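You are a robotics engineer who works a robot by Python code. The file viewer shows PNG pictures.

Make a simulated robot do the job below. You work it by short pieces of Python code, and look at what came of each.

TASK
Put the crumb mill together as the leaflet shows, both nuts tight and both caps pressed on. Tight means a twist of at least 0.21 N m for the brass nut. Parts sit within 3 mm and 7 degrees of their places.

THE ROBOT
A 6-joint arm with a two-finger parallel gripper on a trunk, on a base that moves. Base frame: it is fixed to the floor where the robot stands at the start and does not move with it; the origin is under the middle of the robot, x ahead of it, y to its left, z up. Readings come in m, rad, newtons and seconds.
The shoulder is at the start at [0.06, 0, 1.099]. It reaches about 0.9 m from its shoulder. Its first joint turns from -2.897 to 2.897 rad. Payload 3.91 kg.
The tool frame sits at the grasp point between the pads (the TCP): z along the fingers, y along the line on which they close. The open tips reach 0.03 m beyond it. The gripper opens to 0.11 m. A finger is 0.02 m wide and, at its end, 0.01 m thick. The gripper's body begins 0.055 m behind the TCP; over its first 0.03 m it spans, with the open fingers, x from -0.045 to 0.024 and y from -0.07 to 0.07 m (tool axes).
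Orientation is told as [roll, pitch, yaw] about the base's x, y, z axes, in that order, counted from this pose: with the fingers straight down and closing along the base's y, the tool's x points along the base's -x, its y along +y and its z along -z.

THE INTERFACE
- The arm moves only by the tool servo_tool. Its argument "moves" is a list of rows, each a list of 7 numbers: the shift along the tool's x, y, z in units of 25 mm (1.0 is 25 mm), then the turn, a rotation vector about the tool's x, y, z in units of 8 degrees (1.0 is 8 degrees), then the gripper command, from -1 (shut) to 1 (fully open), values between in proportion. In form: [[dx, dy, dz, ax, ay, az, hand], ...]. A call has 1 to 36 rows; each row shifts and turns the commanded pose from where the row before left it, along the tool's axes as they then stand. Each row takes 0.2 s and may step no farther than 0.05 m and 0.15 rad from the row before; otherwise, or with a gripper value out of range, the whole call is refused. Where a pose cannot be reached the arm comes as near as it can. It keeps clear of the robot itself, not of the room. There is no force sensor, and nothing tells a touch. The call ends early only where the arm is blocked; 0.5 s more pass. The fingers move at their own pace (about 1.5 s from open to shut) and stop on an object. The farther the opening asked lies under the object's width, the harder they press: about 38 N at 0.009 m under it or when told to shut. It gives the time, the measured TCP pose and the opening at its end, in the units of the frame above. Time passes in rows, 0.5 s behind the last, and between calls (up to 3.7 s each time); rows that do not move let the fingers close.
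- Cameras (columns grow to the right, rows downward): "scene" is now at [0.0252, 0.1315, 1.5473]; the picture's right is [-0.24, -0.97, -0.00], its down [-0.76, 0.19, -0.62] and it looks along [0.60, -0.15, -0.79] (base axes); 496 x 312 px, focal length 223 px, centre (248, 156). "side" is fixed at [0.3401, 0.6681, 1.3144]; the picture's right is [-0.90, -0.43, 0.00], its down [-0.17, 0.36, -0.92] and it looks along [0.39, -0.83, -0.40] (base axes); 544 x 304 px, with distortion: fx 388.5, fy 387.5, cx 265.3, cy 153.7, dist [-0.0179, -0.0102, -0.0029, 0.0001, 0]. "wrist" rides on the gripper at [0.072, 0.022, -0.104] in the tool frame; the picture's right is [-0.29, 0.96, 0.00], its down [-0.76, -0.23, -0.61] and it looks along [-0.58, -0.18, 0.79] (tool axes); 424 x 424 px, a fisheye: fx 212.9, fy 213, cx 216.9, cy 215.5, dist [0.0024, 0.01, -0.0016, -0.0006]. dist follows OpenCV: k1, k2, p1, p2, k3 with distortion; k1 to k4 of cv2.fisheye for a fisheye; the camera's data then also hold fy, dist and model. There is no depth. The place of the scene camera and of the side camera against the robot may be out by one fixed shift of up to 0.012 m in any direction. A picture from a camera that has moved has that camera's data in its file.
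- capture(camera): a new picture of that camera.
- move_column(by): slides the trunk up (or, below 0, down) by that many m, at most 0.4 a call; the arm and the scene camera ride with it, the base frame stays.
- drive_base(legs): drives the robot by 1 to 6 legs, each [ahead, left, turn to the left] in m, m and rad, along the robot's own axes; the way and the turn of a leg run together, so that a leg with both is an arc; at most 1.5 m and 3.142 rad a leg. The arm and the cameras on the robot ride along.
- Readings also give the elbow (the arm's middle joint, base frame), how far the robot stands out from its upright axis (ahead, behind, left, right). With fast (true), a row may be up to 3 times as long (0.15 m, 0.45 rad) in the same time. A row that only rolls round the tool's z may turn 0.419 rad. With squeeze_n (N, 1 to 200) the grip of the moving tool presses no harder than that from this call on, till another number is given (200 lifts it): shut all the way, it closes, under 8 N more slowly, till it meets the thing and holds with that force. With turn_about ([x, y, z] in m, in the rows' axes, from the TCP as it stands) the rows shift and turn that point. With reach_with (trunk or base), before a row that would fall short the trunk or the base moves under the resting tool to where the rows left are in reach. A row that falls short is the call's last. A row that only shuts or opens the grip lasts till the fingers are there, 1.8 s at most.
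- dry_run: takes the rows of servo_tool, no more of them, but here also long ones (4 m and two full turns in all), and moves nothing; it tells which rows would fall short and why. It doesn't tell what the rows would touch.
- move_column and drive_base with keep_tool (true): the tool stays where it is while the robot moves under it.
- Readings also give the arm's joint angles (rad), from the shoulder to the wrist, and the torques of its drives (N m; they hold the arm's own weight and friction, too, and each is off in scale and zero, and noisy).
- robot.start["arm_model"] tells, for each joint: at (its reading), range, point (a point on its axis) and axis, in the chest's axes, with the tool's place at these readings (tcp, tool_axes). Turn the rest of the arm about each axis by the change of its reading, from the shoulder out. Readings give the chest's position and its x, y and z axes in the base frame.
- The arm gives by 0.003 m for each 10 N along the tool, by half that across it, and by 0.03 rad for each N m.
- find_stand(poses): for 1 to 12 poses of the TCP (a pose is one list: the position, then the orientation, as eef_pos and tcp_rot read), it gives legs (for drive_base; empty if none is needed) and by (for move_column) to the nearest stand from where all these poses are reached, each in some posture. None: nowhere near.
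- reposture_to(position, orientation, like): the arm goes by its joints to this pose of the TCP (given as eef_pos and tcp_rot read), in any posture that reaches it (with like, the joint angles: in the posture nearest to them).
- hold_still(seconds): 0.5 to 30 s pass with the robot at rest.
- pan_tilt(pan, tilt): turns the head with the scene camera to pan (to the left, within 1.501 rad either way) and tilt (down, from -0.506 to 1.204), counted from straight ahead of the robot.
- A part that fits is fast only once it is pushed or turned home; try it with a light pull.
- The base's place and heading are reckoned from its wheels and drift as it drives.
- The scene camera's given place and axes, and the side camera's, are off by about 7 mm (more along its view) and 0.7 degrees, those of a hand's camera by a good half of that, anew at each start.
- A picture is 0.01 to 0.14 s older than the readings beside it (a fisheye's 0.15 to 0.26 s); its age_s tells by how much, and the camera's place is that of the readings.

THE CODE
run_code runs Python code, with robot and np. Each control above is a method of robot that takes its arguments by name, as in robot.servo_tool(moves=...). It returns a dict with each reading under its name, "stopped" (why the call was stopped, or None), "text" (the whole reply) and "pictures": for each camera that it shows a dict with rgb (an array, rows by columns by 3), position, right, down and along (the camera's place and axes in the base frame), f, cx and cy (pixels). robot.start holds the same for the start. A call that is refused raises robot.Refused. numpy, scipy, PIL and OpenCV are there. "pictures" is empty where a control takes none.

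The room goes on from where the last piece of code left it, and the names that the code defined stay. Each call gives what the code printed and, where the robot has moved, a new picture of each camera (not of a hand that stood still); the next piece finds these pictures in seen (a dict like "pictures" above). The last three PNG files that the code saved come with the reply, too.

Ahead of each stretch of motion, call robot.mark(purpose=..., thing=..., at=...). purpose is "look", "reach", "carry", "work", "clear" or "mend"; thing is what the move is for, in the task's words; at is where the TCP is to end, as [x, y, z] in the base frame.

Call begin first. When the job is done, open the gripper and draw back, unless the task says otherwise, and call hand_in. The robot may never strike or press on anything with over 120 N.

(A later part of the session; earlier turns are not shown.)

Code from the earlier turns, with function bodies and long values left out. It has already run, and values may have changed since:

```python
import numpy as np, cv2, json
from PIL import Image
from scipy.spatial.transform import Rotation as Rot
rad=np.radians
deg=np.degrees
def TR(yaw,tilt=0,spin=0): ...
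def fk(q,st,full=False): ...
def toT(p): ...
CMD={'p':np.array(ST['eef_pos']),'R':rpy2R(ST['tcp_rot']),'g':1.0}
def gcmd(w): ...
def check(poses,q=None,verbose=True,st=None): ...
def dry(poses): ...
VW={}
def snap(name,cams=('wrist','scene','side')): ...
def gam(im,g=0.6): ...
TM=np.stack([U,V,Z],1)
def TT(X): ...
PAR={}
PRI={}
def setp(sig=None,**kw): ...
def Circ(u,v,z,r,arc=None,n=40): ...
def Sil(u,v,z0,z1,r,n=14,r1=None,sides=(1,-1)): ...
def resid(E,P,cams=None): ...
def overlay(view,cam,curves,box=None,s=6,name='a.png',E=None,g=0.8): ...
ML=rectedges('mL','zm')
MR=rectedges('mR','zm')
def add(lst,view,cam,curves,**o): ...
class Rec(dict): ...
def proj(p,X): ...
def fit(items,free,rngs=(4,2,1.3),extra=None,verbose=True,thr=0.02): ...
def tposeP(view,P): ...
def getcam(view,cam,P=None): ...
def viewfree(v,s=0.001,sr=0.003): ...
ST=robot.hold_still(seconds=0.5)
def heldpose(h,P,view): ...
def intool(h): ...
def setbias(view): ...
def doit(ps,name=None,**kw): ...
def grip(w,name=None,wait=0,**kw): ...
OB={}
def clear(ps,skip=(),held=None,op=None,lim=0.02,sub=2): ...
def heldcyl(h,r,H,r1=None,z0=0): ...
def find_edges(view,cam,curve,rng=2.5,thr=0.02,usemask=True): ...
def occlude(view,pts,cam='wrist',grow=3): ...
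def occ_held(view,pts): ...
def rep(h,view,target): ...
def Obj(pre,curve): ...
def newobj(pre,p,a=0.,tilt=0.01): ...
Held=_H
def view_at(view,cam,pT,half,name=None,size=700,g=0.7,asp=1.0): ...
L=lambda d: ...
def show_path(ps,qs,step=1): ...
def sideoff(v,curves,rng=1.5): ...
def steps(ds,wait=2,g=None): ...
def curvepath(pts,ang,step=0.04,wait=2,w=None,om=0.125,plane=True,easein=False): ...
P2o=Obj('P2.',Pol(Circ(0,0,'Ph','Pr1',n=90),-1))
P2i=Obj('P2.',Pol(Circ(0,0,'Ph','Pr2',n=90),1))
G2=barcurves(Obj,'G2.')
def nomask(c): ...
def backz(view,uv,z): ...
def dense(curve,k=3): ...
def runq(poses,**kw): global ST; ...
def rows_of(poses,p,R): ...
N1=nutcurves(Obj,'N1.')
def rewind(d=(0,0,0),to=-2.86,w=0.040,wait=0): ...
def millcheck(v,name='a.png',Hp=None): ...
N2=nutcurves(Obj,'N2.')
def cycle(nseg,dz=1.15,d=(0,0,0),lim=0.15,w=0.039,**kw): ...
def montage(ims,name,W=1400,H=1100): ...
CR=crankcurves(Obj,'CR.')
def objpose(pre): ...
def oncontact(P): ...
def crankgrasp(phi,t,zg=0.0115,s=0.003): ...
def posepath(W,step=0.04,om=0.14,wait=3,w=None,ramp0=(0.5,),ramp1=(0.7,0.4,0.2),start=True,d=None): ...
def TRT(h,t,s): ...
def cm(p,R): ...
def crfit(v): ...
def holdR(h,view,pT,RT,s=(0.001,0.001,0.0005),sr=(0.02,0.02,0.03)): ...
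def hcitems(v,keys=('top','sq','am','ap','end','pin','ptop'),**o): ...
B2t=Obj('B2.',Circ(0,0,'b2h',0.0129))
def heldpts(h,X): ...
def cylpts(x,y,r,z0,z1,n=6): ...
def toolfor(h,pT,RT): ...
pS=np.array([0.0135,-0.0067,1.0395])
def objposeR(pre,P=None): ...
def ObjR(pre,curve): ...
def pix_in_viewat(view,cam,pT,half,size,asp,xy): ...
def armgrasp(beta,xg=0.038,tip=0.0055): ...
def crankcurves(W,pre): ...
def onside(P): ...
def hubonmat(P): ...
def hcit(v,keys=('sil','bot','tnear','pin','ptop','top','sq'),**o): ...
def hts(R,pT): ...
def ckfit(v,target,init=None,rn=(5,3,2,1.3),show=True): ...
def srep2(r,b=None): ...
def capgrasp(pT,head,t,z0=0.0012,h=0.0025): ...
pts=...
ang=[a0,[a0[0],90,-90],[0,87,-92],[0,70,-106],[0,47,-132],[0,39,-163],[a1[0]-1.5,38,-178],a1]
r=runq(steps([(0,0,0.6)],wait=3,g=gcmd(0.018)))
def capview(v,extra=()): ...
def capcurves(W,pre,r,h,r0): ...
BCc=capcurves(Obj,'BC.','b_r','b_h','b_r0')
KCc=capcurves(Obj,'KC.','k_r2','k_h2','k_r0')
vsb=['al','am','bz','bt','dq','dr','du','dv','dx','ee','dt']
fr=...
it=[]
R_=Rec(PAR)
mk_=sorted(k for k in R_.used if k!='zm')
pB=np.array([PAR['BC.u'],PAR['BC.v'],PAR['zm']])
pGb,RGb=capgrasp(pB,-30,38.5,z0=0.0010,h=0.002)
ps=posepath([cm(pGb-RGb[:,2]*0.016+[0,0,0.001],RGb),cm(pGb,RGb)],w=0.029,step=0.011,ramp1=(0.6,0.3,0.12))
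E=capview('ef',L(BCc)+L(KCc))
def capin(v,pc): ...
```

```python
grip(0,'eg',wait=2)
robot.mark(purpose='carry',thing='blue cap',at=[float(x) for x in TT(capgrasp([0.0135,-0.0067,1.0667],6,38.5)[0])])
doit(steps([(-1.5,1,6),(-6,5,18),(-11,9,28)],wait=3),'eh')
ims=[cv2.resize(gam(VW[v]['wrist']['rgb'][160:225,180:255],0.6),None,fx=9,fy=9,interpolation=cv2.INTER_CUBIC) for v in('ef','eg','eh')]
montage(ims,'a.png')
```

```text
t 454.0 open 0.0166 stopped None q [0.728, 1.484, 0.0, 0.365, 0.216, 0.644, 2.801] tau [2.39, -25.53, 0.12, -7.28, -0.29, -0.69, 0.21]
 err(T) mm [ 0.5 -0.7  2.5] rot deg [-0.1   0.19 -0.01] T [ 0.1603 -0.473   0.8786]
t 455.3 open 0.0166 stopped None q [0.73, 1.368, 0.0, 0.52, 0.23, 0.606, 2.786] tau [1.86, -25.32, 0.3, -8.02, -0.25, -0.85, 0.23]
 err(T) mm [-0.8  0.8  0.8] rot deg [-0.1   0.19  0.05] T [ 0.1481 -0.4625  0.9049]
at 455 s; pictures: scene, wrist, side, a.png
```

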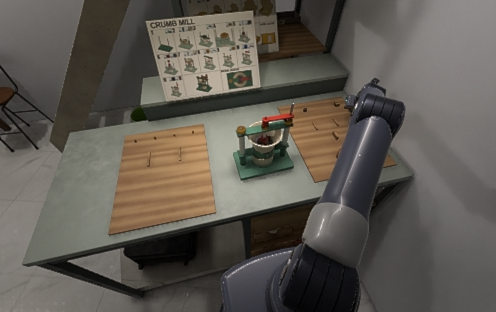

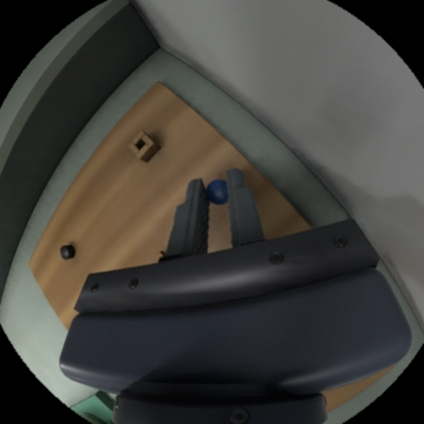

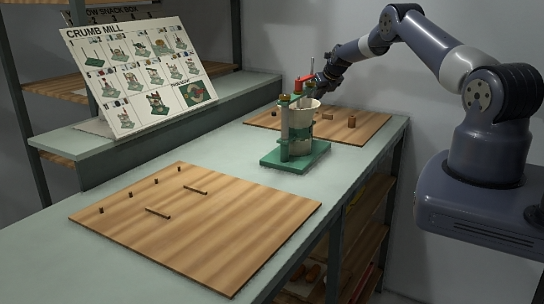

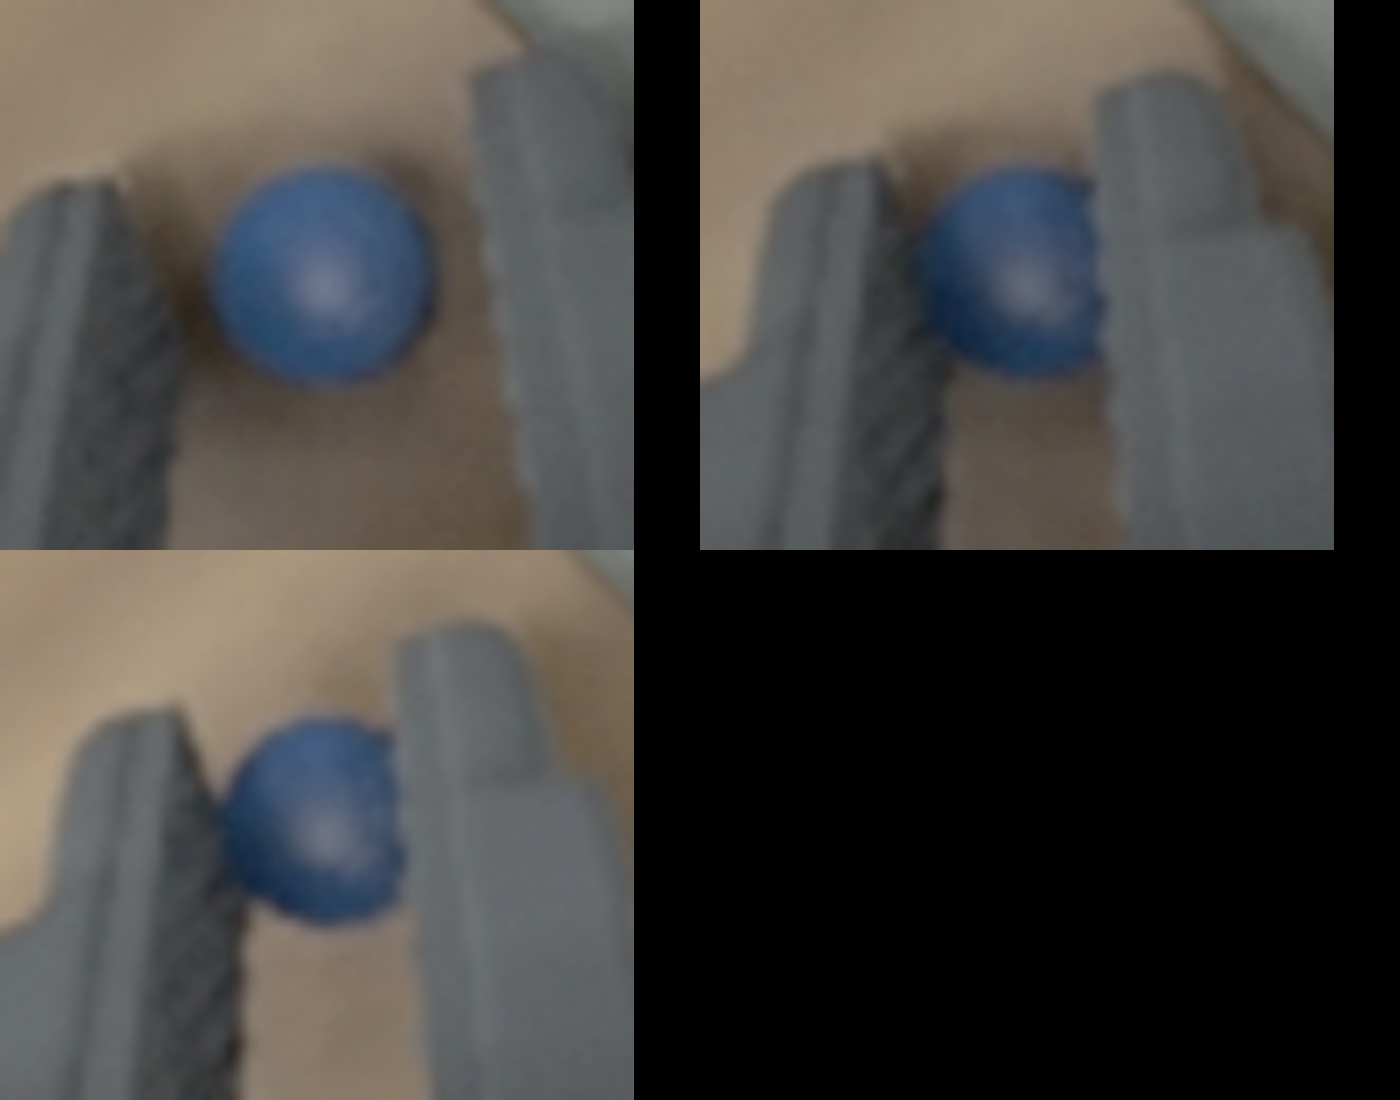

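```python
p,R=tposeP('ef',PAR);Rn,pn=R.T@np.eye(3),R.T@(pB-p);pn[1]=-0.0001
p,R=tposeP('eh',PAR);kb=holdR('hb2','eh',p+R@pn,R@Rn,s=(0.0007,0.0007,0.0002),sr=(0.003,0.003,0.001))
HBc=dict(top=nomask(Held('hb2',Circ(0,0,'b_h','b_r',n=40))))
def arcs(curve,keep):
    def f(P,c):
        X,t=curve(P,c);return X[keep],t[keep]
    f.held=True;return f
c=getcam('eh','wrist');uvs=proj(c,TT(HBc['top'](PAR,c)[0]));keep=(uvs[:,0]<224)&((uvs[:,0]>209.5))
HBc['vis']=arcs(HBc['top'],keep)
it=[];add(it,'eh','wrist',[HBc['vis']],thr=0.012,mask=False);E=fit(it,kb,rngs=(2,1.3));print(intool('hb2'))
a=overlay('eh','wrist',[HBc['vis']],name=None,E=E)
kc=newobj('CM.',pS-[0,0,0.001],rad(-88.5),tilt=0.04);PRI['CM.u']=(0.0137,0.001);PRI['CM.v']=(-0.0067,0.001)
CM=crankcurves(Obj,'CM.');CM['pin2']=Obj('CM.',Sil('c_p',0,0.050,0.072,'c_q',10))
setp(0.0006,z_u=0.0137,z_v=-0.0069);setp(0.002,z_t=1.0755)
ZP=dict(sil=Sil('z_u','z_v',1.068,1.0745,'y_p',8))
VW['ed'].pop('occ_wrist',None);it=[];add(it,'ed','wrist',[CM[k] for k in('sil','bot','tnear','bm','am')]+[ZP['sil']],thr=0.012);add(it,'ed','wrist',[CM['pin2']],thr=0.012,mask=False)
E=fit(it,kc+['z_u','z_v'],rngs=(3,2,1.3));pM,RM=objpose('CM.');print(pM,RM[:,2],deg(PAR['CM.a']),'pin top',pM+RM@[0.085,0,0.0765])
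montage([a,overlay('ed','wrist',[CM[k] for k in('sil','bot','tnear','bm','am','pin2')]+[ZP['sil']],name=None,E=E)],'a.png',H=700)
sideoff('ee',dict(hub=CM['sil'],pin=CM['pin'],zp=ZP['sil']))
```

```text
hb2.x=0.03(0.19)  hb2.y=0.13(0.18)  hb2.z=0.05(0.20)  hb2.rx=-0.11(3.00)  hb2.ry=-0.13(3.00)  hb2.rz=-0.00(1.00)
 res px: {'eh:wr': (16, 0.48)}
(array([-0.0095, -0.0002,  0.0322]), array([[ 0.679 , -0.3917,  0.6209],
       [-0.5003, -0.8659,  0.0009],
       [ 0.5373, -0.3112, -0.7839]]))
CM.u=12.12(0.40)  CM.v=-5.85(0.20)  CM.z=1038.84(0.12)  CM.a=-1541.01(6.51)  CM.rx=17.57(1.86)  CM.ry=-5.71(8.56)  z_u=13.76(0.53)  z_v=-6.82(0.27)
 res px: {'ed:wr': (91, 0.56)}
[ 0.0121 -0.0059  1.0388] [-0.0057 -0.0176  0.9998] -88.2932886954554 pin top [ 0.0142 -0.0921  1.1138]
hub [array([-0.72, -0.77, -0.84, -0.84, -0.82, -0.79, -0.75, -0.74,  1.13,  1.14]), array([-0.54, -0.55, -0.57, -0.59, -0.6 , -0.62, -0.64, -0.66, -0.67, -0.69])]
pin [array([-0.87, -0.88, -0.83, -0.66, -0.68, -0.62, -0.51, -0.44, -0.43, -0.47, -0.52, -0.55]), array([-0.97, -0.33, -0.29, -0.35, -0.4 , -0.47, -0.55, -0.67, -0.75, -0.84,  1.16,  1.14])]
zp [array([-0.56, -0.56, -0.56, -0.56, -0.56, -0.54, -0.53, -0.51]), array([-1.03,  0.25,  0.31,  0.38,  0.45,  0.52,  0.56,  0.6 ])]
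at 455 s; pictures: a.png
```

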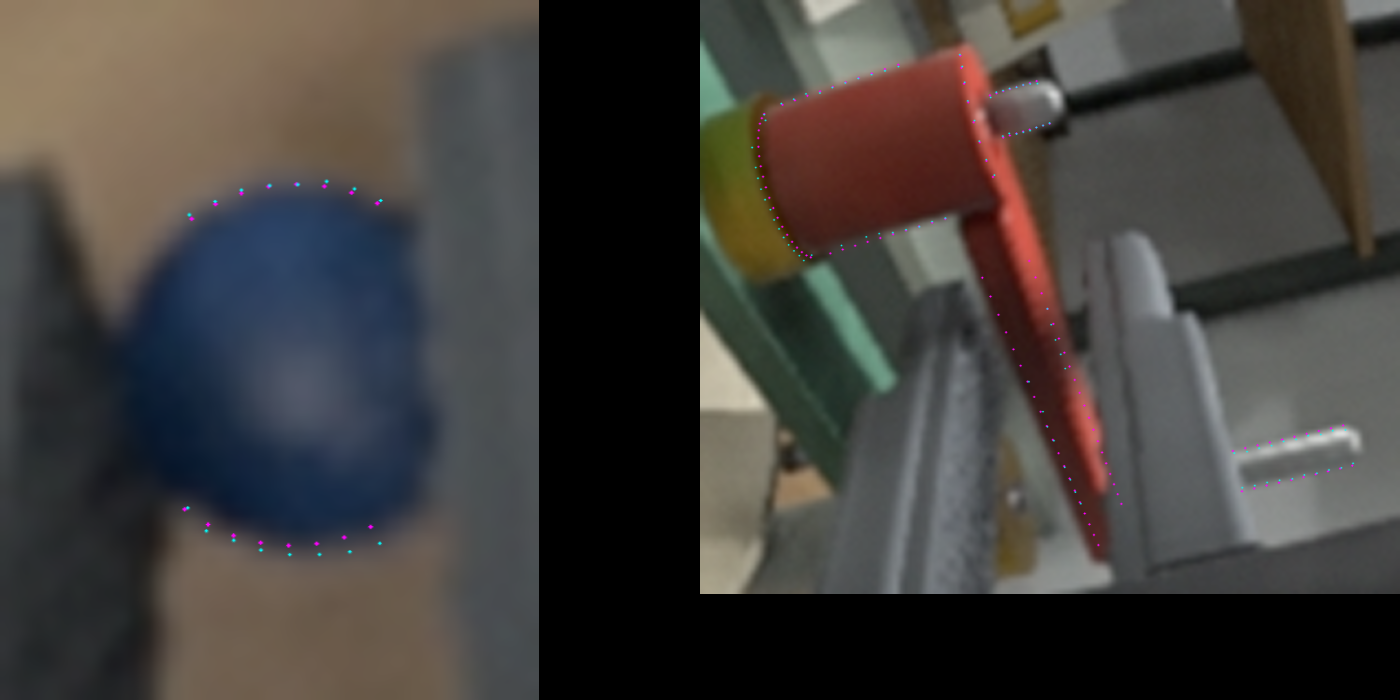

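```python
HBp2=heldpts('hb2',cylpts(0,0,0.009,0,0.014))
po,Ro=intool('hb2');RP=TR(6,38.5,180)
def level(h,RT):
    "the tool turned the least from RT so that the held thing stands upright"
    a=(RT@intool(h)[1])[:,2];ax=np.cross(a,[0,0,1.]);return Rot.from_rotvec(ax/np.linalg.norm(ax)*np.arcsin(np.linalg.norm(ax))).as_matrix()@RT if np.linalg.norm(ax)>1e-9 else RT
RP=level('hb2',RP);pZ=np.array([PAR['z_u'],PAR['z_v'],1.077]);d6=np.array([np.cos(rad(6)),np.sin(rad(6)),0])
hov=pZ-d6*0.018+[0,0,0.020]-RP@po-np.array([0.0005,-0.0005,0.001])
c0=toT(CMD['p']);a0=hts(TM.T@CMD['R'],c0);a0[2]=-180;a1=hts(RP,hov);a1[2]=a1[2]-360 if a1[2]>0 else a1[2];print(a0,a1)
pts=[c0,[0.11,-0.405,0.975],[0.04,-0.29,1.075],[-0.02,-0.17,1.135],[-0.036,-0.08,1.145],[-0.026,-0.025,1.136],hov]
ang=[a0,[11,38,-180],[12,36,-180],[13,36,-180],[13,37,-180],[a1[0],38,-180],a1]
ps=curvepath(pts,ang,step=0.038,wait=0);last=ps[-1];prev=ps[-2]
ps=ps[:-1]+[(prev[0]*0.3+last[0]*0.7,Rot.from_rotvec(0.7*Rot.from_matrix(last[1]@prev[1].T).as_rotvec()).as_matrix()@prev[1],-1)]+[last]*4
qs=check(ps);show_path(ps,qs,2);clear(ps,held=HBp2,op=0.0166,lim=0.035);dry(ps)
```

```text
[np.float64(10.332693150229527), np.float64(38.42623321027544), -180] [np.float64(12.75052329535838), np.float64(38.38329967370325), np.float64(-179.92010783493356)]
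rows 21 worst ik err 0.0000 q end [0.2  0.16 0.   1.87 0.4  0.5  2.54] min [0.2  0.12 0.   0.62 0.25 0.5  2.54] max [0.73 1.3  0.   1.87 0.4  0.59 2.76] max dq 0.17
0 [ 0.1418 -0.453   0.9181] head -29.3 tilt 38.4 bear -39.8 [0.73 1.3  0.   0.62 0.25 0.57 2.76] 0
2 [ 0.1123 -0.4086  0.9712] head -27.6 tilt 38.0 bear -38.6 [0.71 1.07 0.   0.93 0.29 0.51 2.7 ] 0
4 [ 0.0814 -0.3599  1.0196] head -25.5 tilt 37.1 bear -37.0 [0.69 0.87 0.   1.16 0.31 0.5  2.68] 0
6 [ 0.0498 -0.3074  1.0631] head -22.9 tilt 36.1 bear -34.8 [0.65 0.67 0.   1.35 0.3  0.52 2.67] 0
8 [ 0.0171 -0.2507  1.1003] head -19.5 tilt 36.0 bear -32.0 [0.61 0.49 0.   1.52 0.31 0.55 2.65] 0
10 [-0.0138 -0.1892  1.1302] head -14.8 tilt 36.0 bear -27.8 [0.55 0.31 0.   1.67 0.32 0.58 2.63] 0
12 [-0.0323 -0.1176  1.1428] head -7.8 tilt 36.5 bear -20.8 [0.44 0.17 0.   1.79 0.33 0.59 2.62] 0
14 [-0.0311 -0.0433  1.1407] head 1.3 tilt 37.6 bear -11.5 [0.28 0.12 0.   1.86 0.36 0.56 2.59] 0
16 [-0.019  -0.0126  1.1291] head 5.5 tilt 38.3 bear -7.3 [0.21 0.15 0.   1.87 0.4  0.51 2.55] 0
18 [-0.0171 -0.0097  1.1272] head 5.9 tilt 38.4 bear -6.9 [0.2  0.16 0.   1.87 0.4  0.5  2.54] 0
20 [-0.0171 -0.0097  1.1272] head 5.9 tilt 38.4 bear -6.9 [0.2  0.16 0.   1.87 0.4  0.5  2.54] 0
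 clear mm: {'fing-cpin': (22.6, 12), 'held-shaft': (23.1, 17), 'held-cpin': (26.2, 13), 'fing-shaft': (29.6, 17), 'held-hub': (32.8, 17), 'held-carm': (33.1, 17)}
every row is in reach
at 455 s; pictures: scene, wrist, side
```

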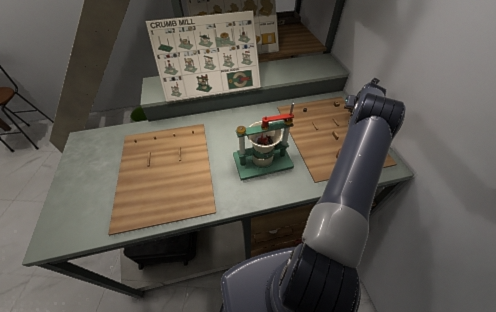

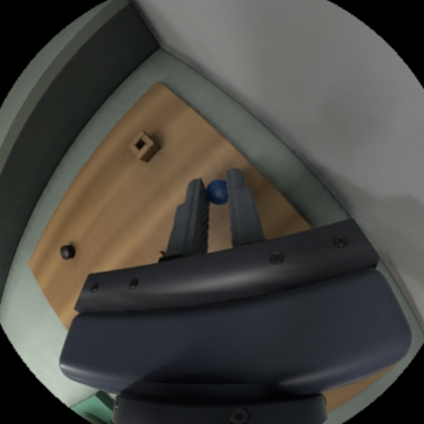

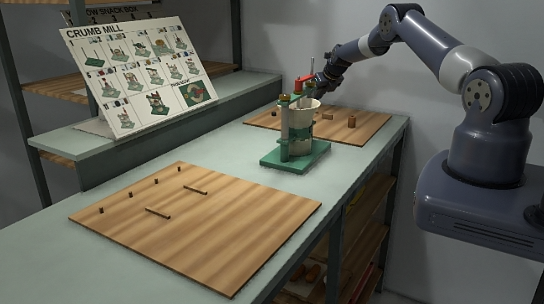

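```python
import inspect
robot.mark(purpose='carry',thing='blue cap',at=[float(x) for x in ps[-1][0]])
print(len(ps),toT(ps[-1][0]))
d=doit(ps,'ei')
print(ST['opening'],ST['joint angles'],ST['joint torques'])
Image.fromarray(cv2.resize(gam(VW['ei']['wrist']['rgb'],0.8),None,fx=2.5,fy=2.5,interpolation=cv2.INTER_CUBIC)).save('a.png')
view_at('ei','side',[0.0138,-0.0068,1.075],0.06,'b.png')
```

```text
21 [-0.0171 -0.0097  1.1272]
t 460.3 open 0.0166 stopped None q [0.202, 0.157, 0.0, 1.866, 0.394, 0.508, 2.543] tau [2.33, -8.76, 0.1, -7.39, -0.24, -0.68, 0.21]
 err(T) mm [-0.6  0.7  0.7] rot deg [-0.13  0.17  0.11] T [-0.0177 -0.009   1.1279]
0.0166 [0.202, 0.157, 0.0, 1.866, 0.394, 0.508, 2.543] [2.33, -8.76, 0.1, -7.39, -0.24, -0.68, 0.21]
at 460 s; pictures: scene, wrist, side, a.png, b.png
```

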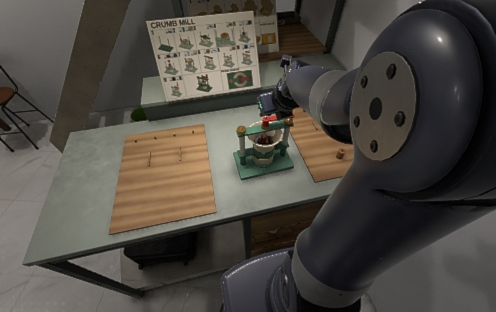

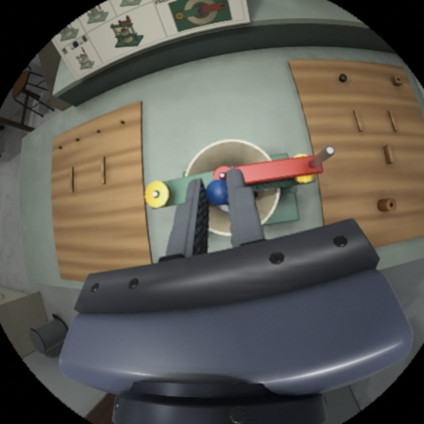

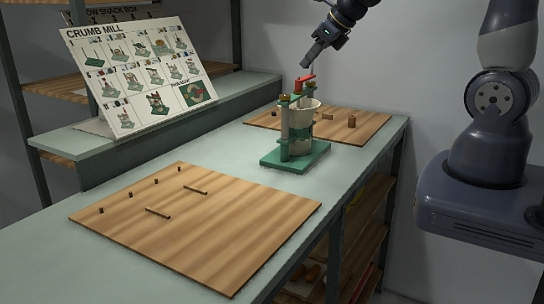

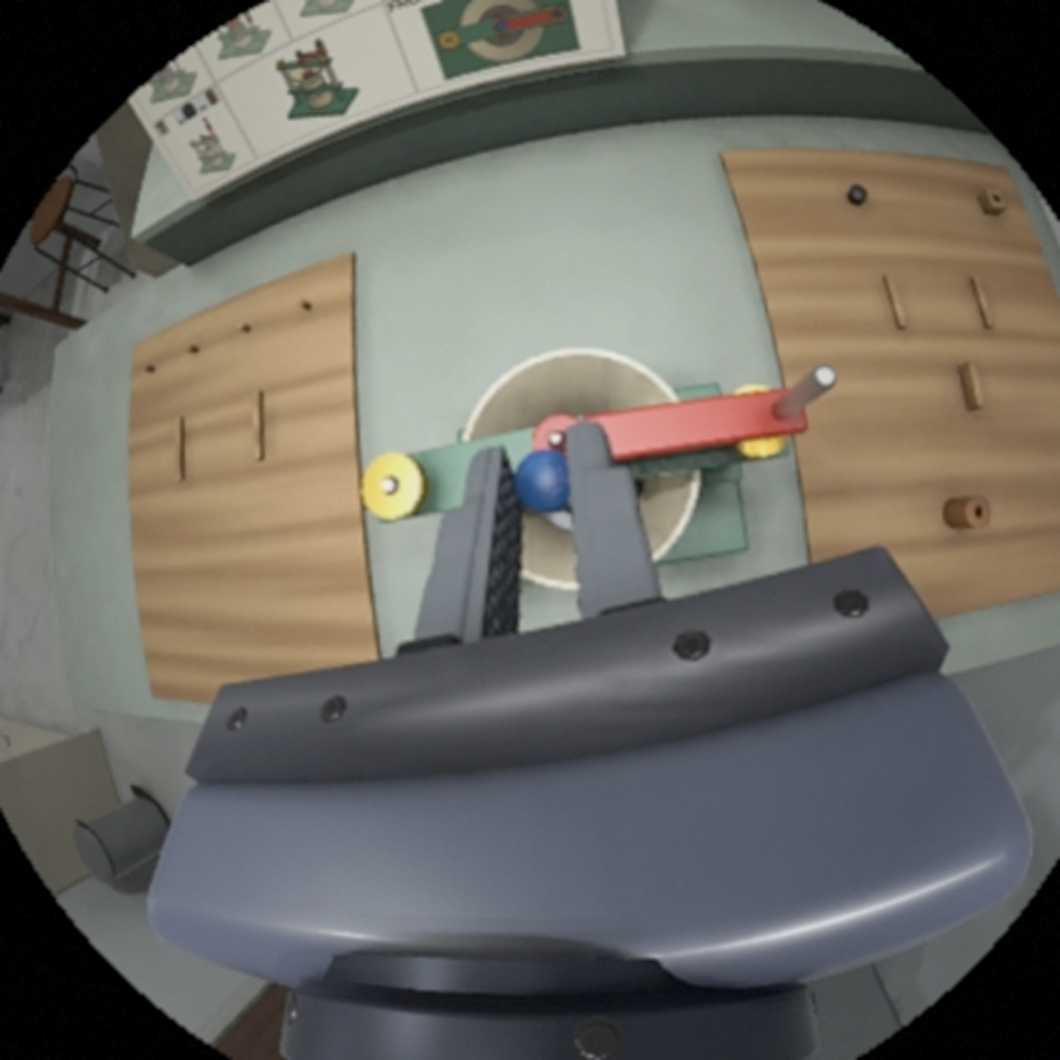

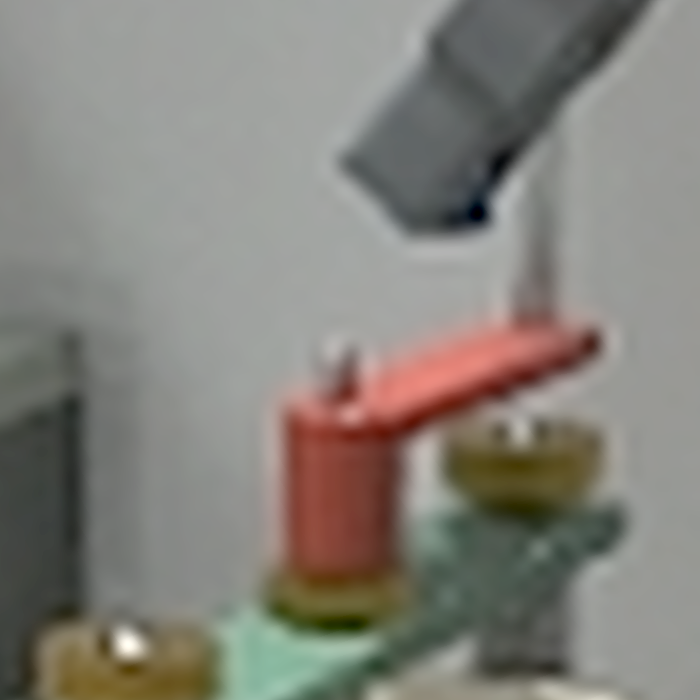

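```python
print(N1.keys(),N2.keys(),CM.keys(),HBc.keys(),G2.keys(),ML.keys(),MR.keys())
print({k:round(v,5) for k,v in PAR.items() if k.startswith('CM.') or k.startswith('c_') or k.startswith('hb2')})
cs=[N1['top'],N2['top'],B2t,P2o,P2i,G2['sidept'],G2['sidemt']]+list(CM.values())+[HBc['vis'],ML['right'],MR['left'],MR['far']]
overlay('ei','wrist',cs,box=(130,120,350,250),s=6,name='a.png');
```

```text
dict_keys(['top', 'hole', 'bot', 'sil']) dict_keys(['top', 'hole', 'bot', 'sil']) dict_keys(['top', 'bot', 'sil', 'sq', 'ap', 'am', 'bp', 'bm', 'end', 'end2', 'pin', 'ptop', 'tnear', 'pin2']) dict_keys(['top', 'vis']) dict_keys(['hp', 'sidept', 'endpt', 'sidepb', 'endpb', 'hm', 'sidemt', 'endmt', 'sidemb', 'endmb', 'hc']) dict_keys(['far', 'near', 'left', 'right']) dict_keys(['far', 'near', 'left', 'right'])
{'c_r': np.float64(0.01092), 'c_h': np.float64(0.02799), 'c_s': np.float64(0.00409), 'c_w': np.float64(0.00835), 'c_b': np.float64(0.02102), 'c_e': np.float64(0.09545), 'c_p': np.float64(0.08499), 'c_q': np.float64(0.00397), 'c_z': np.float64(0.07556), 'c_w2': np.float64(0.00827), 'hb2.x': np.float64(3e-05), 'hb2.y': np.float64(0.00013), 'hb2.z': np.float64(5e-05), 'hb2.rx': np.float64(-0.00011), 'hb2.ry': np.float64(-0.00013), 'hb2.rz': np.float64(-0.0), 'CM.u': np.float64(0.01212), 'CM.v': np.float64(-0.00585), 'CM.z': np.float64(1.03884), 'CM.a': np.float64(-1.54101), 'CM.rx': np.float64(0.01757), 'CM.ry': np.float64(-0.00571)}
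at 460 s; pictures: a.png
```

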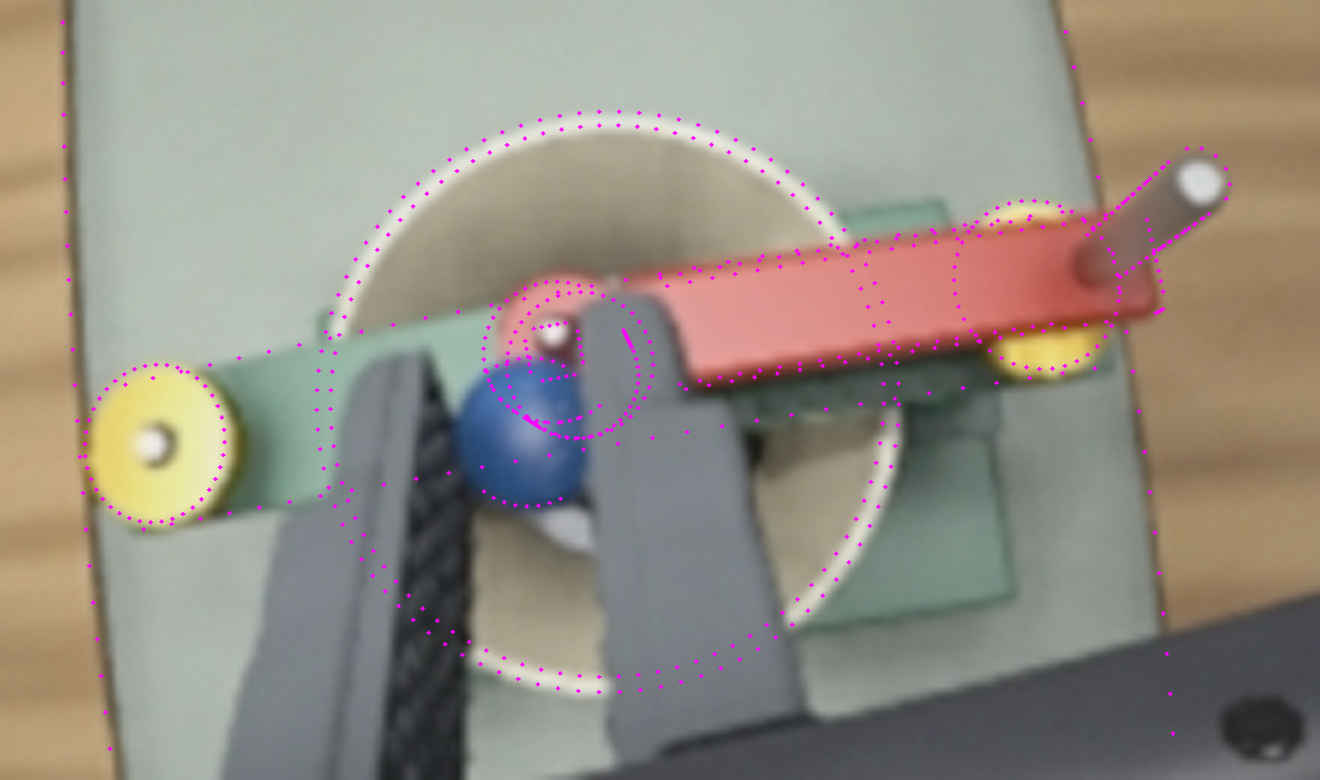

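```python
v='ei'
kv=viewfree(v,0.002,0.003)
VW[v].pop('occ_wrist',None)
def occ_crank(v):
    p,R=objpose('CM.');X=np.array([[x,y,z] for x in(-0.011,0.096) for y in(-0.0088,0.0088) for z in(0.02,0.029)])
    occlude(v,p+X@R.T)
occ_crank(v);occ_held(v,heldcyl('hb2',0.0095,0.013))
it=[];add(it,v,'wrist',[N1['top'],N2['top'],P2o,P2i,dense(G2['sidept'],2),dense(G2['sidemt'],2),ML['right'],MR['left'],MR['far'],ML['far']],thr=0.015)
E=fit(it,kv,rngs=(3,2,1.3));setbias(v)
print([(len(r),round(float(np.median(r)),2),round(float(np.std(r)),2)) for r in resid(E,PAR) if len(r)])
rep('hb2',v,pZ)
overlay('ei','wrist',cs,box=(130,120,350,250),s=6,name='a.png',E=E);
overlay('ei','wrist',[HBc['vis'],CM['top'],Circ(pZ[0],pZ[1],pZ[2]-0.001,0.003)],box=(196,155,250,212),s=18,name='b.png',g=1.0);
```

```text
ei.du=0.65(0.10)  ei.dv=0.60(0.18)  ei.dz=0.83(0.27)  ei.ru=-1.57(0.69)  ei.rv=0.52(0.77)  ei.rz=2.31(0.58)
 res px: {'ei:wr': (271, 0.26)}
 bias ei [0.48 1.05 3.13] [-0.31  0.17  0.12]
[(7, -0.01, 0.13), (39, 0.01, 0.21), (45, 0.13, 0.1), (43, 0.25, 0.15), (21, 0.18, 0.84), (10, -0.35, 0.32), (26, -0.17, 0.18), (22, 0.19, 0.27), (28, 0.09, 0.65), (30, -0.03, 0.11)]
hb2 - place mm [-18.01  -0.47  22.08] axis [0.0029 0.0054 1.    ] yaw 36.14
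at 460 s; pictures: a.png, b.png
```

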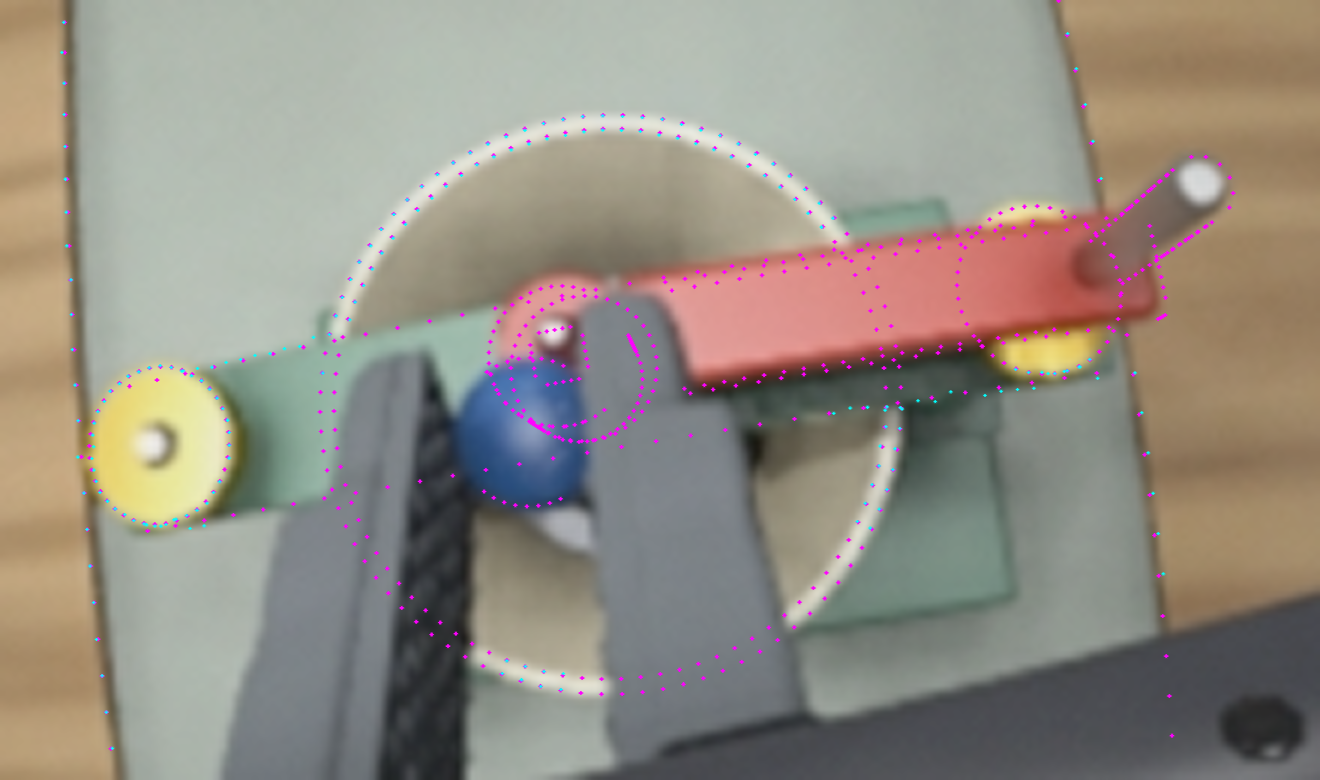

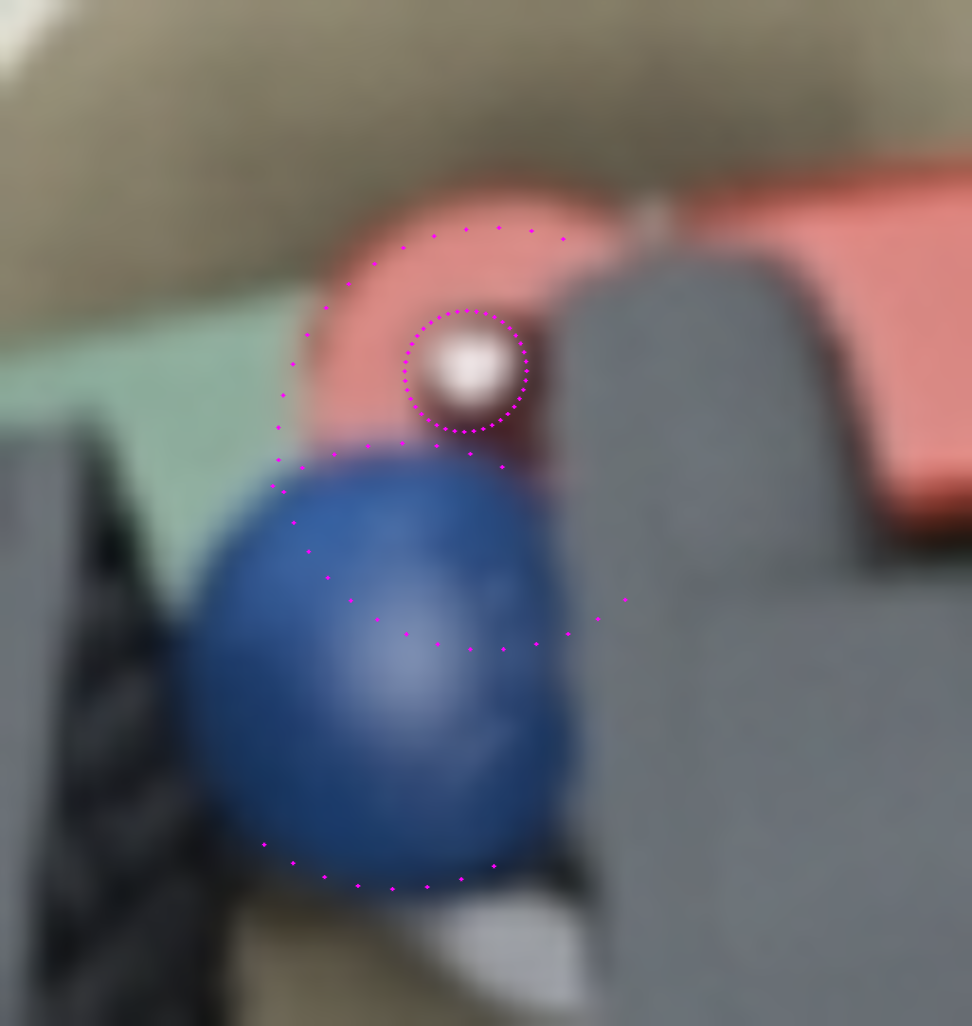

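```python
cpin=backz('ei',[[196+471/18-0.5+0.0,155+367/18-0.5]],1.077)[0];print(cpin)
pZ=np.array([(cpin[0]+pZ[0])/2,(cpin[1]+pZ[1])/2,1.077]);print(pZ)
dd=(pZ-heldpose('hb2',PAR,'ei')[0])*1000;print(dd)
ps=steps([(dd[0]*a,dd[1]*a,-19.0*b) for a,b in[(0.2,0.08),(0.55,0.27),(0.83,0.55),(0.97,0.8),(1,0.94),(1,1)]],wait=3)
robot.mark(purpose='carry',thing='blue cap',at=[float(x) for x in ps[-1][0]])
doit(ps,'ej')
def millview(v,h=None,r=0.0095,H=0.013,init=None,extra=(),rn=(3,2,1.3)):
    kv=viewfree(v,0.002,0.003);VW[v].pop('occ_wrist',None)
    if init is not None:
        for k in kv: PAR[k]=PAR[init+k[len(v):]]
    occ_crank(v)
    if h: occ_held(v,heldcyl(h,r,H))
    it=[];add(it,v,'wrist',[N1['top'],N2['top'],P2o,P2i,dense(G2['sidept'],2),dense(G2['sidemt'],2),ML['right'],MR['left'],MR['far'],ML['far']]+list(extra),thr=0.015)
    E=fit(it,kv,rngs=rn);setbias(v)
    print([(len(r),round(float(np.median(r)),2),round(float(np.std(r)),2)) for r in resid(E,PAR) if len(r)]);return E
E=millview('ej','hb2',init='ei');rep('hb2','ej',pZ)
overlay('ej','wrist',cs,box=(130,120,350,250),s=6,name='a.png',E=E);
view_at('ej','side',[0.0138,-0.0068,1.075],0.04,'b.png');
```

```text
[ 0.0137 -0.0072  1.077 ]
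[ 0.0137 -0.007   1.077 ]
[ 17.998    0.2647 -22.0822]
t 462.2 open 0.0166 stopped None q [0.19, 0.234, 0.0, 1.841, 0.421, 0.456, 2.52] tau [2.08, -9.69, 0.29, -7.12, -0.21, -0.73, 0.2]
 err(T) mm [-0.5  1.4  3.9] rot deg [-0.13  0.17  0.11] T [ 0.0004 -0.008   1.1121]
ej.du=0.86(0.09)  ej.dv=-0.40(0.16)  ej.dz=0.21(0.24)  ej.ru=-1.83(0.66)  ej.rv=0.78(0.77)  ej.rz=1.79(0.54)
 res px: {'ej:wr': (260, 0.32)}
 bias ej [1.38 0.51 3.43] [-0.25  0.25  0.11]
[(11, -0.21, 0.16), (36, 0.07, 0.18), (39, 0.19, 0.14), (33, 0.27, 0.18), (22, 0.17, 0.57), (17, -0.43, 0.65), (23, -0.2, 0.16), (20, 0.15, 0.28), (29, 0.11, 0.51), (30, -0.01, 0.16)]
hb2 - place mm [ 0.85 -0.52  3.37] axis [0.0044 0.0044 1.    ] yaw 36.13
at 462 s; pictures: scene, wrist, side, a.png, b.png
```

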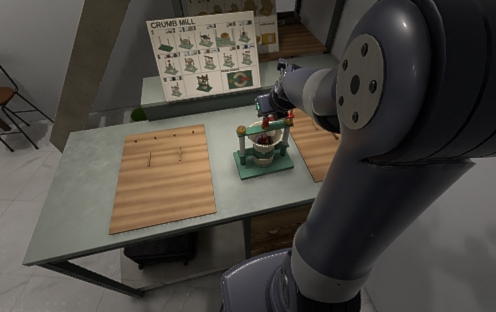

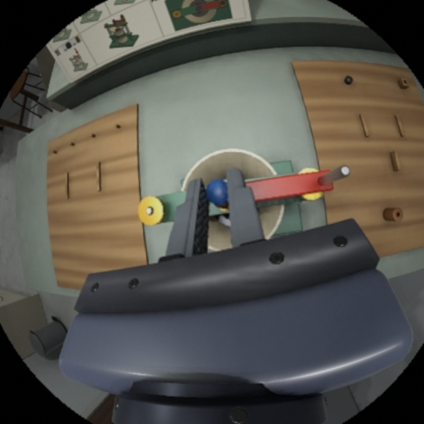

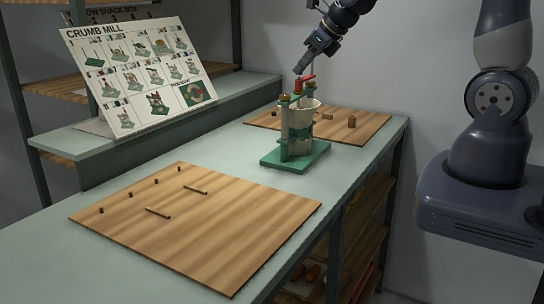

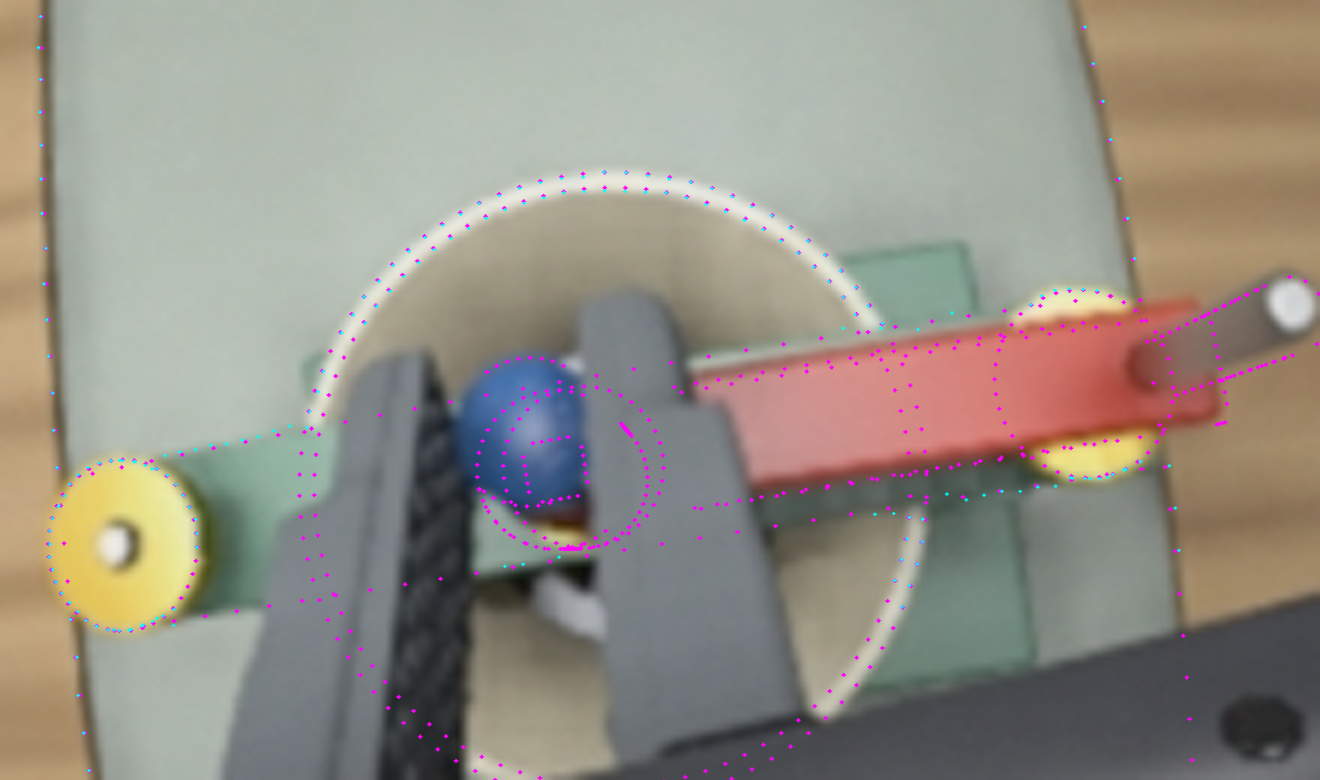

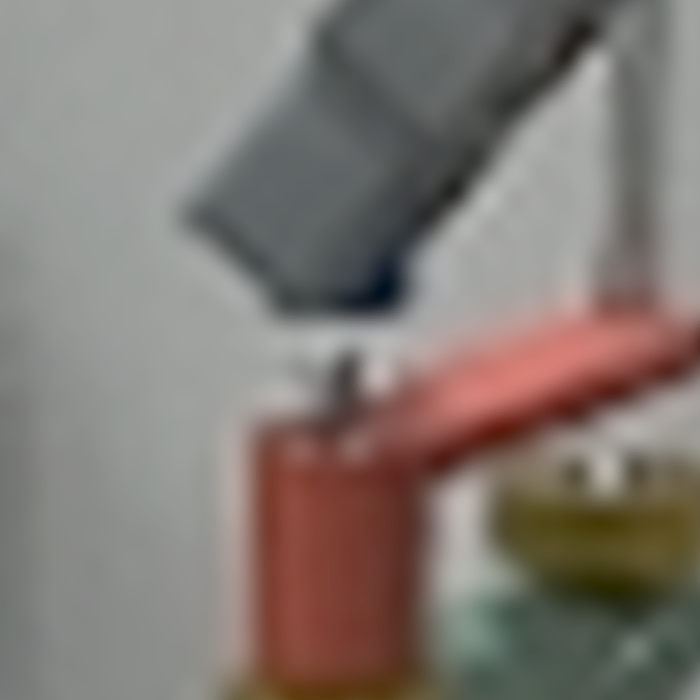

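```python
def jacF(h):
    q=np.array(ST['joint angles']);po=intool(h)[0] if isinstance(h,str) else np.array(h)
    def pt(q):
        p,R=fk(q,ST)[:2];return toT(p+R@po)
    J=np.array([(pt(q+1e-5*e)-pt(q))/1e-5 for e in np.eye(7)]);return J
JF=jacF('hb2');print(JF.round(3))
robot.mark(purpose='work',thing='blue cap',at=[float(x) for x in CMD['p']-[0,0,0.014]])
r=runq(steps([(-0.4,0.25,-0.8),(-0.65,0.4,-1.6)],wait=0));b2=np.array(r['joint torques']);srep2(r)
def fzz(r,b): 
    t=np.array(r['joint torques'])-b;w=np.array([0,1/0.5,0,1/0.3,0,1/0.1,0]);a=JF[:,2]*w;return -float(a@(t*w)/(a@a))
for i in range(5):
    r=runq(steps([(0,0,-1.0)],wait=0));srep2(r);F=fzz(r,b2);print('   F %.1f'%F)
    if abs(F)>5 or r['stopped']: break
snap('ek');E=millview('ek','hb2',init='ej');rep('hb2','ek',pZ)
view_at('ek','side',[0.0138,-0.0068,1.075],0.04,'b.png');
```

```text
[[-0.049 -0.467  0.   ]
 [-0.02   0.004 -0.468]
 [ 0.     0.     0.   ]
 [-0.374  0.073 -0.413]
 [ 0.039  0.098  0.036]
 [-0.17   0.12  -0.114]
 [-0.001  0.009  0.   ]]
462.8 open 0.0166 cmd [   0.2   -9.  1106.6] read [   0.5   -7.9 1106.8] dtau [0. 0. 0. 0. 0. 0. 0.]
463.2 open 0.0166 cmd [   0.2   -9.  1105.6] read [   0.3  -10.1 1107.5] dtau [ 0.69  0.49 -0.17  0.14  0.18 -0.01 -0.08]
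   F 0.4
463.7 open 0.0166 cmd [   0.2   -9.  1104.6] read [   0.5   -7.7 1104.3] dtau [ 0.26  0.62 -0.05  0.07  0.2  -0.03 -0.1 ]
   F 0.3
464.2 open 0.0166 cmd [   0.2   -9.  1103.6] read [   0.8   -9.6 1105.1] dtau [ 0.64  0.59 -0.11 -0.24  0.17  0.01 -0.06]
   F 0.0
464.9 open 0.0166 cmd [   0.2   -9.  1102.6] read [   1.2   -8.2 1104.1] dtau [ 0.83  0.62 -0.3  -0.35  0.17  0.11 -0.08]
   F 0.2
465.3 open 0.0166 cmd [   0.2   -9.  1101.6] read [   0.4   -9.6 1103.5] dtau [ 0.04  0.96 -0.23  0.86  0.15  0.1  -0.06]
   F 1.7
ek.du=1.37(0.08)  ek.dv=-2.09(0.16)  ek.dz=1.70(0.24)  ek.ru=-1.50(0.65)  ek.rv=2.10(0.75)  ek.rz=0.69(0.53)
 res px: {'ek:wr': (262, 0.3)}
 bias ek [ 1.05 -0.38  4.21] [-0.3  0.2  0.1]
[(8, -0.16, 0.22), (40, 0.03, 0.17), (40, 0.21, 0.12), (38, 0.29, 0.18), (21, 0.19, 0.57), (15, -0.48, 0.57), (22, -0.2, 0.16), (20, 0.17, 0.26), (28, 0.08, 0.47), (30, 0.02, 0.15)]
hb2 - place mm [-0.09 -1.03 -2.44] axis [0.0035 0.0053 1.    ] yaw 36.12
at 465 s; pictures: scene, wrist, side, b.png
```

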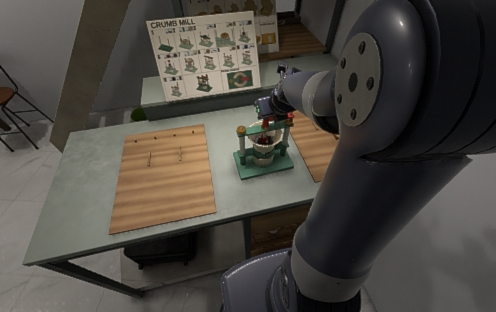

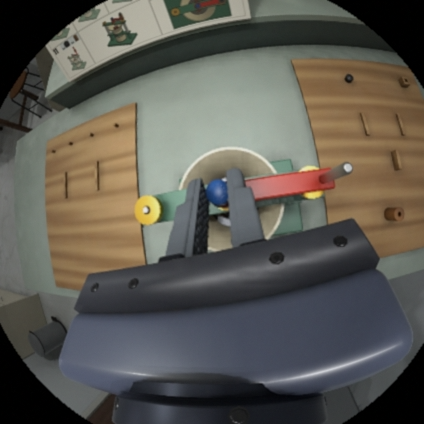

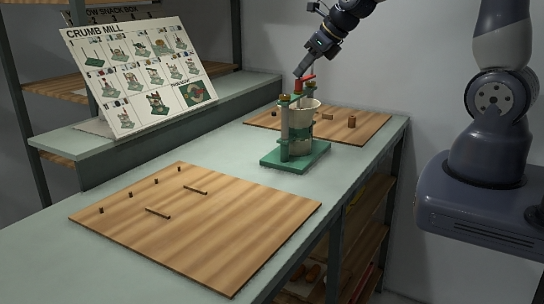

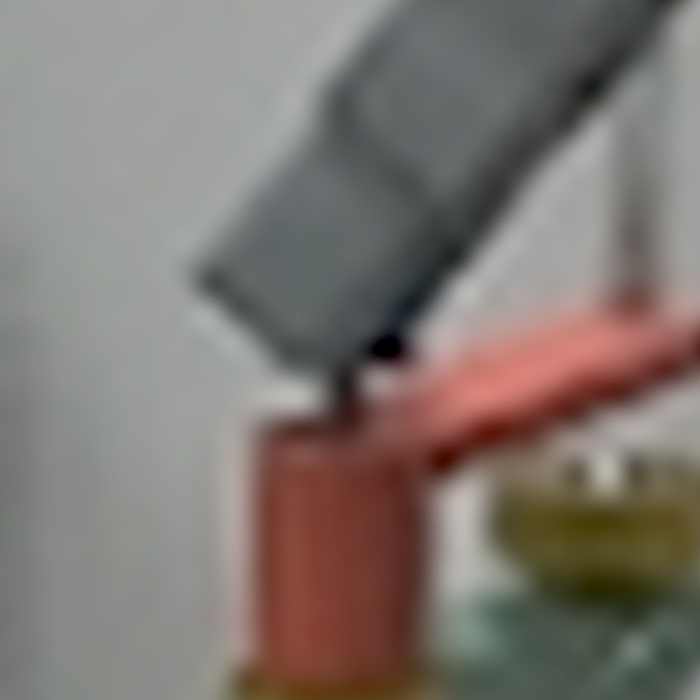

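```python
E2=find_edges('ek','wrist',HBc['vis'],1.5,0.01);print(resid([dict(E2,w=1)],PAR)[0].round(2))
E2=find_edges('ej','wrist',HBc['vis'],1.5,0.01);print(resid([dict(E2,w=1)],PAR)[0].round(2))
for i in range(4):
    r=runq(steps([(0,0.3 if i==0 else 0,-1.0)],wait=0));srep2(r);F=fzz(r,b2);print('   F %.1f'%F)
    if abs(F)>8 or r['stopped']: break
snap('el');E=millview('el','hb2',init='ek');rep('hb2','el',pZ)
E2=find_edges('el','wrist',HBc['vis'],1.5,0.01);print(resid([dict(E2,w=1)],PAR)[0].round(2))
view_at('el','side',[0.0138,-0.0068,1.075],0.04,'b.png');
overlay('el','wrist',[HBc['vis'],Circ(pZ[0],pZ[1],1.0667,0.0109)],box=(190,160,260,225),s=14,name='a.png',g=0.8);
```

```text
[-1.48  0.48  0.4  -0.57 -1.26  0.41  0.36  0.29  0.35  0.34  0.27  0.35]
[-0.77  0.92  0.8   0.26 -0.83  0.87  0.23  0.29  0.26  0.46  0.31  0.58]
465.8 open 0.0166 cmd [   0.2   -8.7 1100.6] read [   0.3   -9.4 1102.6] dtau [ 0.07  0.44 -0.11 -0.37  0.03  0.05 -0.04]
   F -0.1
466.3 open 0.0166 cmd [   0.2   -8.7 1099.6] read [   0.    -9.6 1101. ] dtau [ 0.4   0.26 -0.26  0.11  0.15  0.01 -0.05]
   F 0.3
467.0 open 0.0166 cmd [   0.2   -8.7 1098.6] read [   0.2   -8.3 1100.3] dtau [ 0.04  0.63 -0.56 -0.09  0.09  0.11 -0.06]
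   F 0.5
467.4 open 0.0166 cmd [   0.2   -8.7 1097.6] read [   0.5   -8.8 1099.9] dtau [ 0.68  0.61 -0.29 -0.03  0.18 -0.04 -0.07]
   F 0.1
el.du=-0.36(0.08)  el.dv=-0.42(0.14)  el.dz=0.55(0.21)  el.ru=-1.59(0.63)  el.rv=1.99(0.71)  el.rz=-0.27(0.51)
 res px: {'el:wr': (261, 0.33)}
 bias el [1.32 0.01 3.66] [-0.3   0.25  0.04]
[(9, -0.17, 0.16), (40, 0.04, 0.15), (42, 0.28, 0.16), (41, 0.29, 0.21), (6, 0.03, 0.55), (26, -0.44, 0.43), (21, -0.19, 0.16), (19, 0.21, 0.22), (27, 0.03, 0.51), (30, 0.03, 0.14)]
hb2 - place mm [ 0.15 -0.35 -7.  ] axis [0.0043 0.0052 1.    ] yaw 36.06
[-1.41  0.63  0.61  0.54  0.62  0.86 -1.15  0.26  0.22  0.24  0.39  0.48]
at 467 s; pictures: scene, wrist, side, b.png, a.png
```

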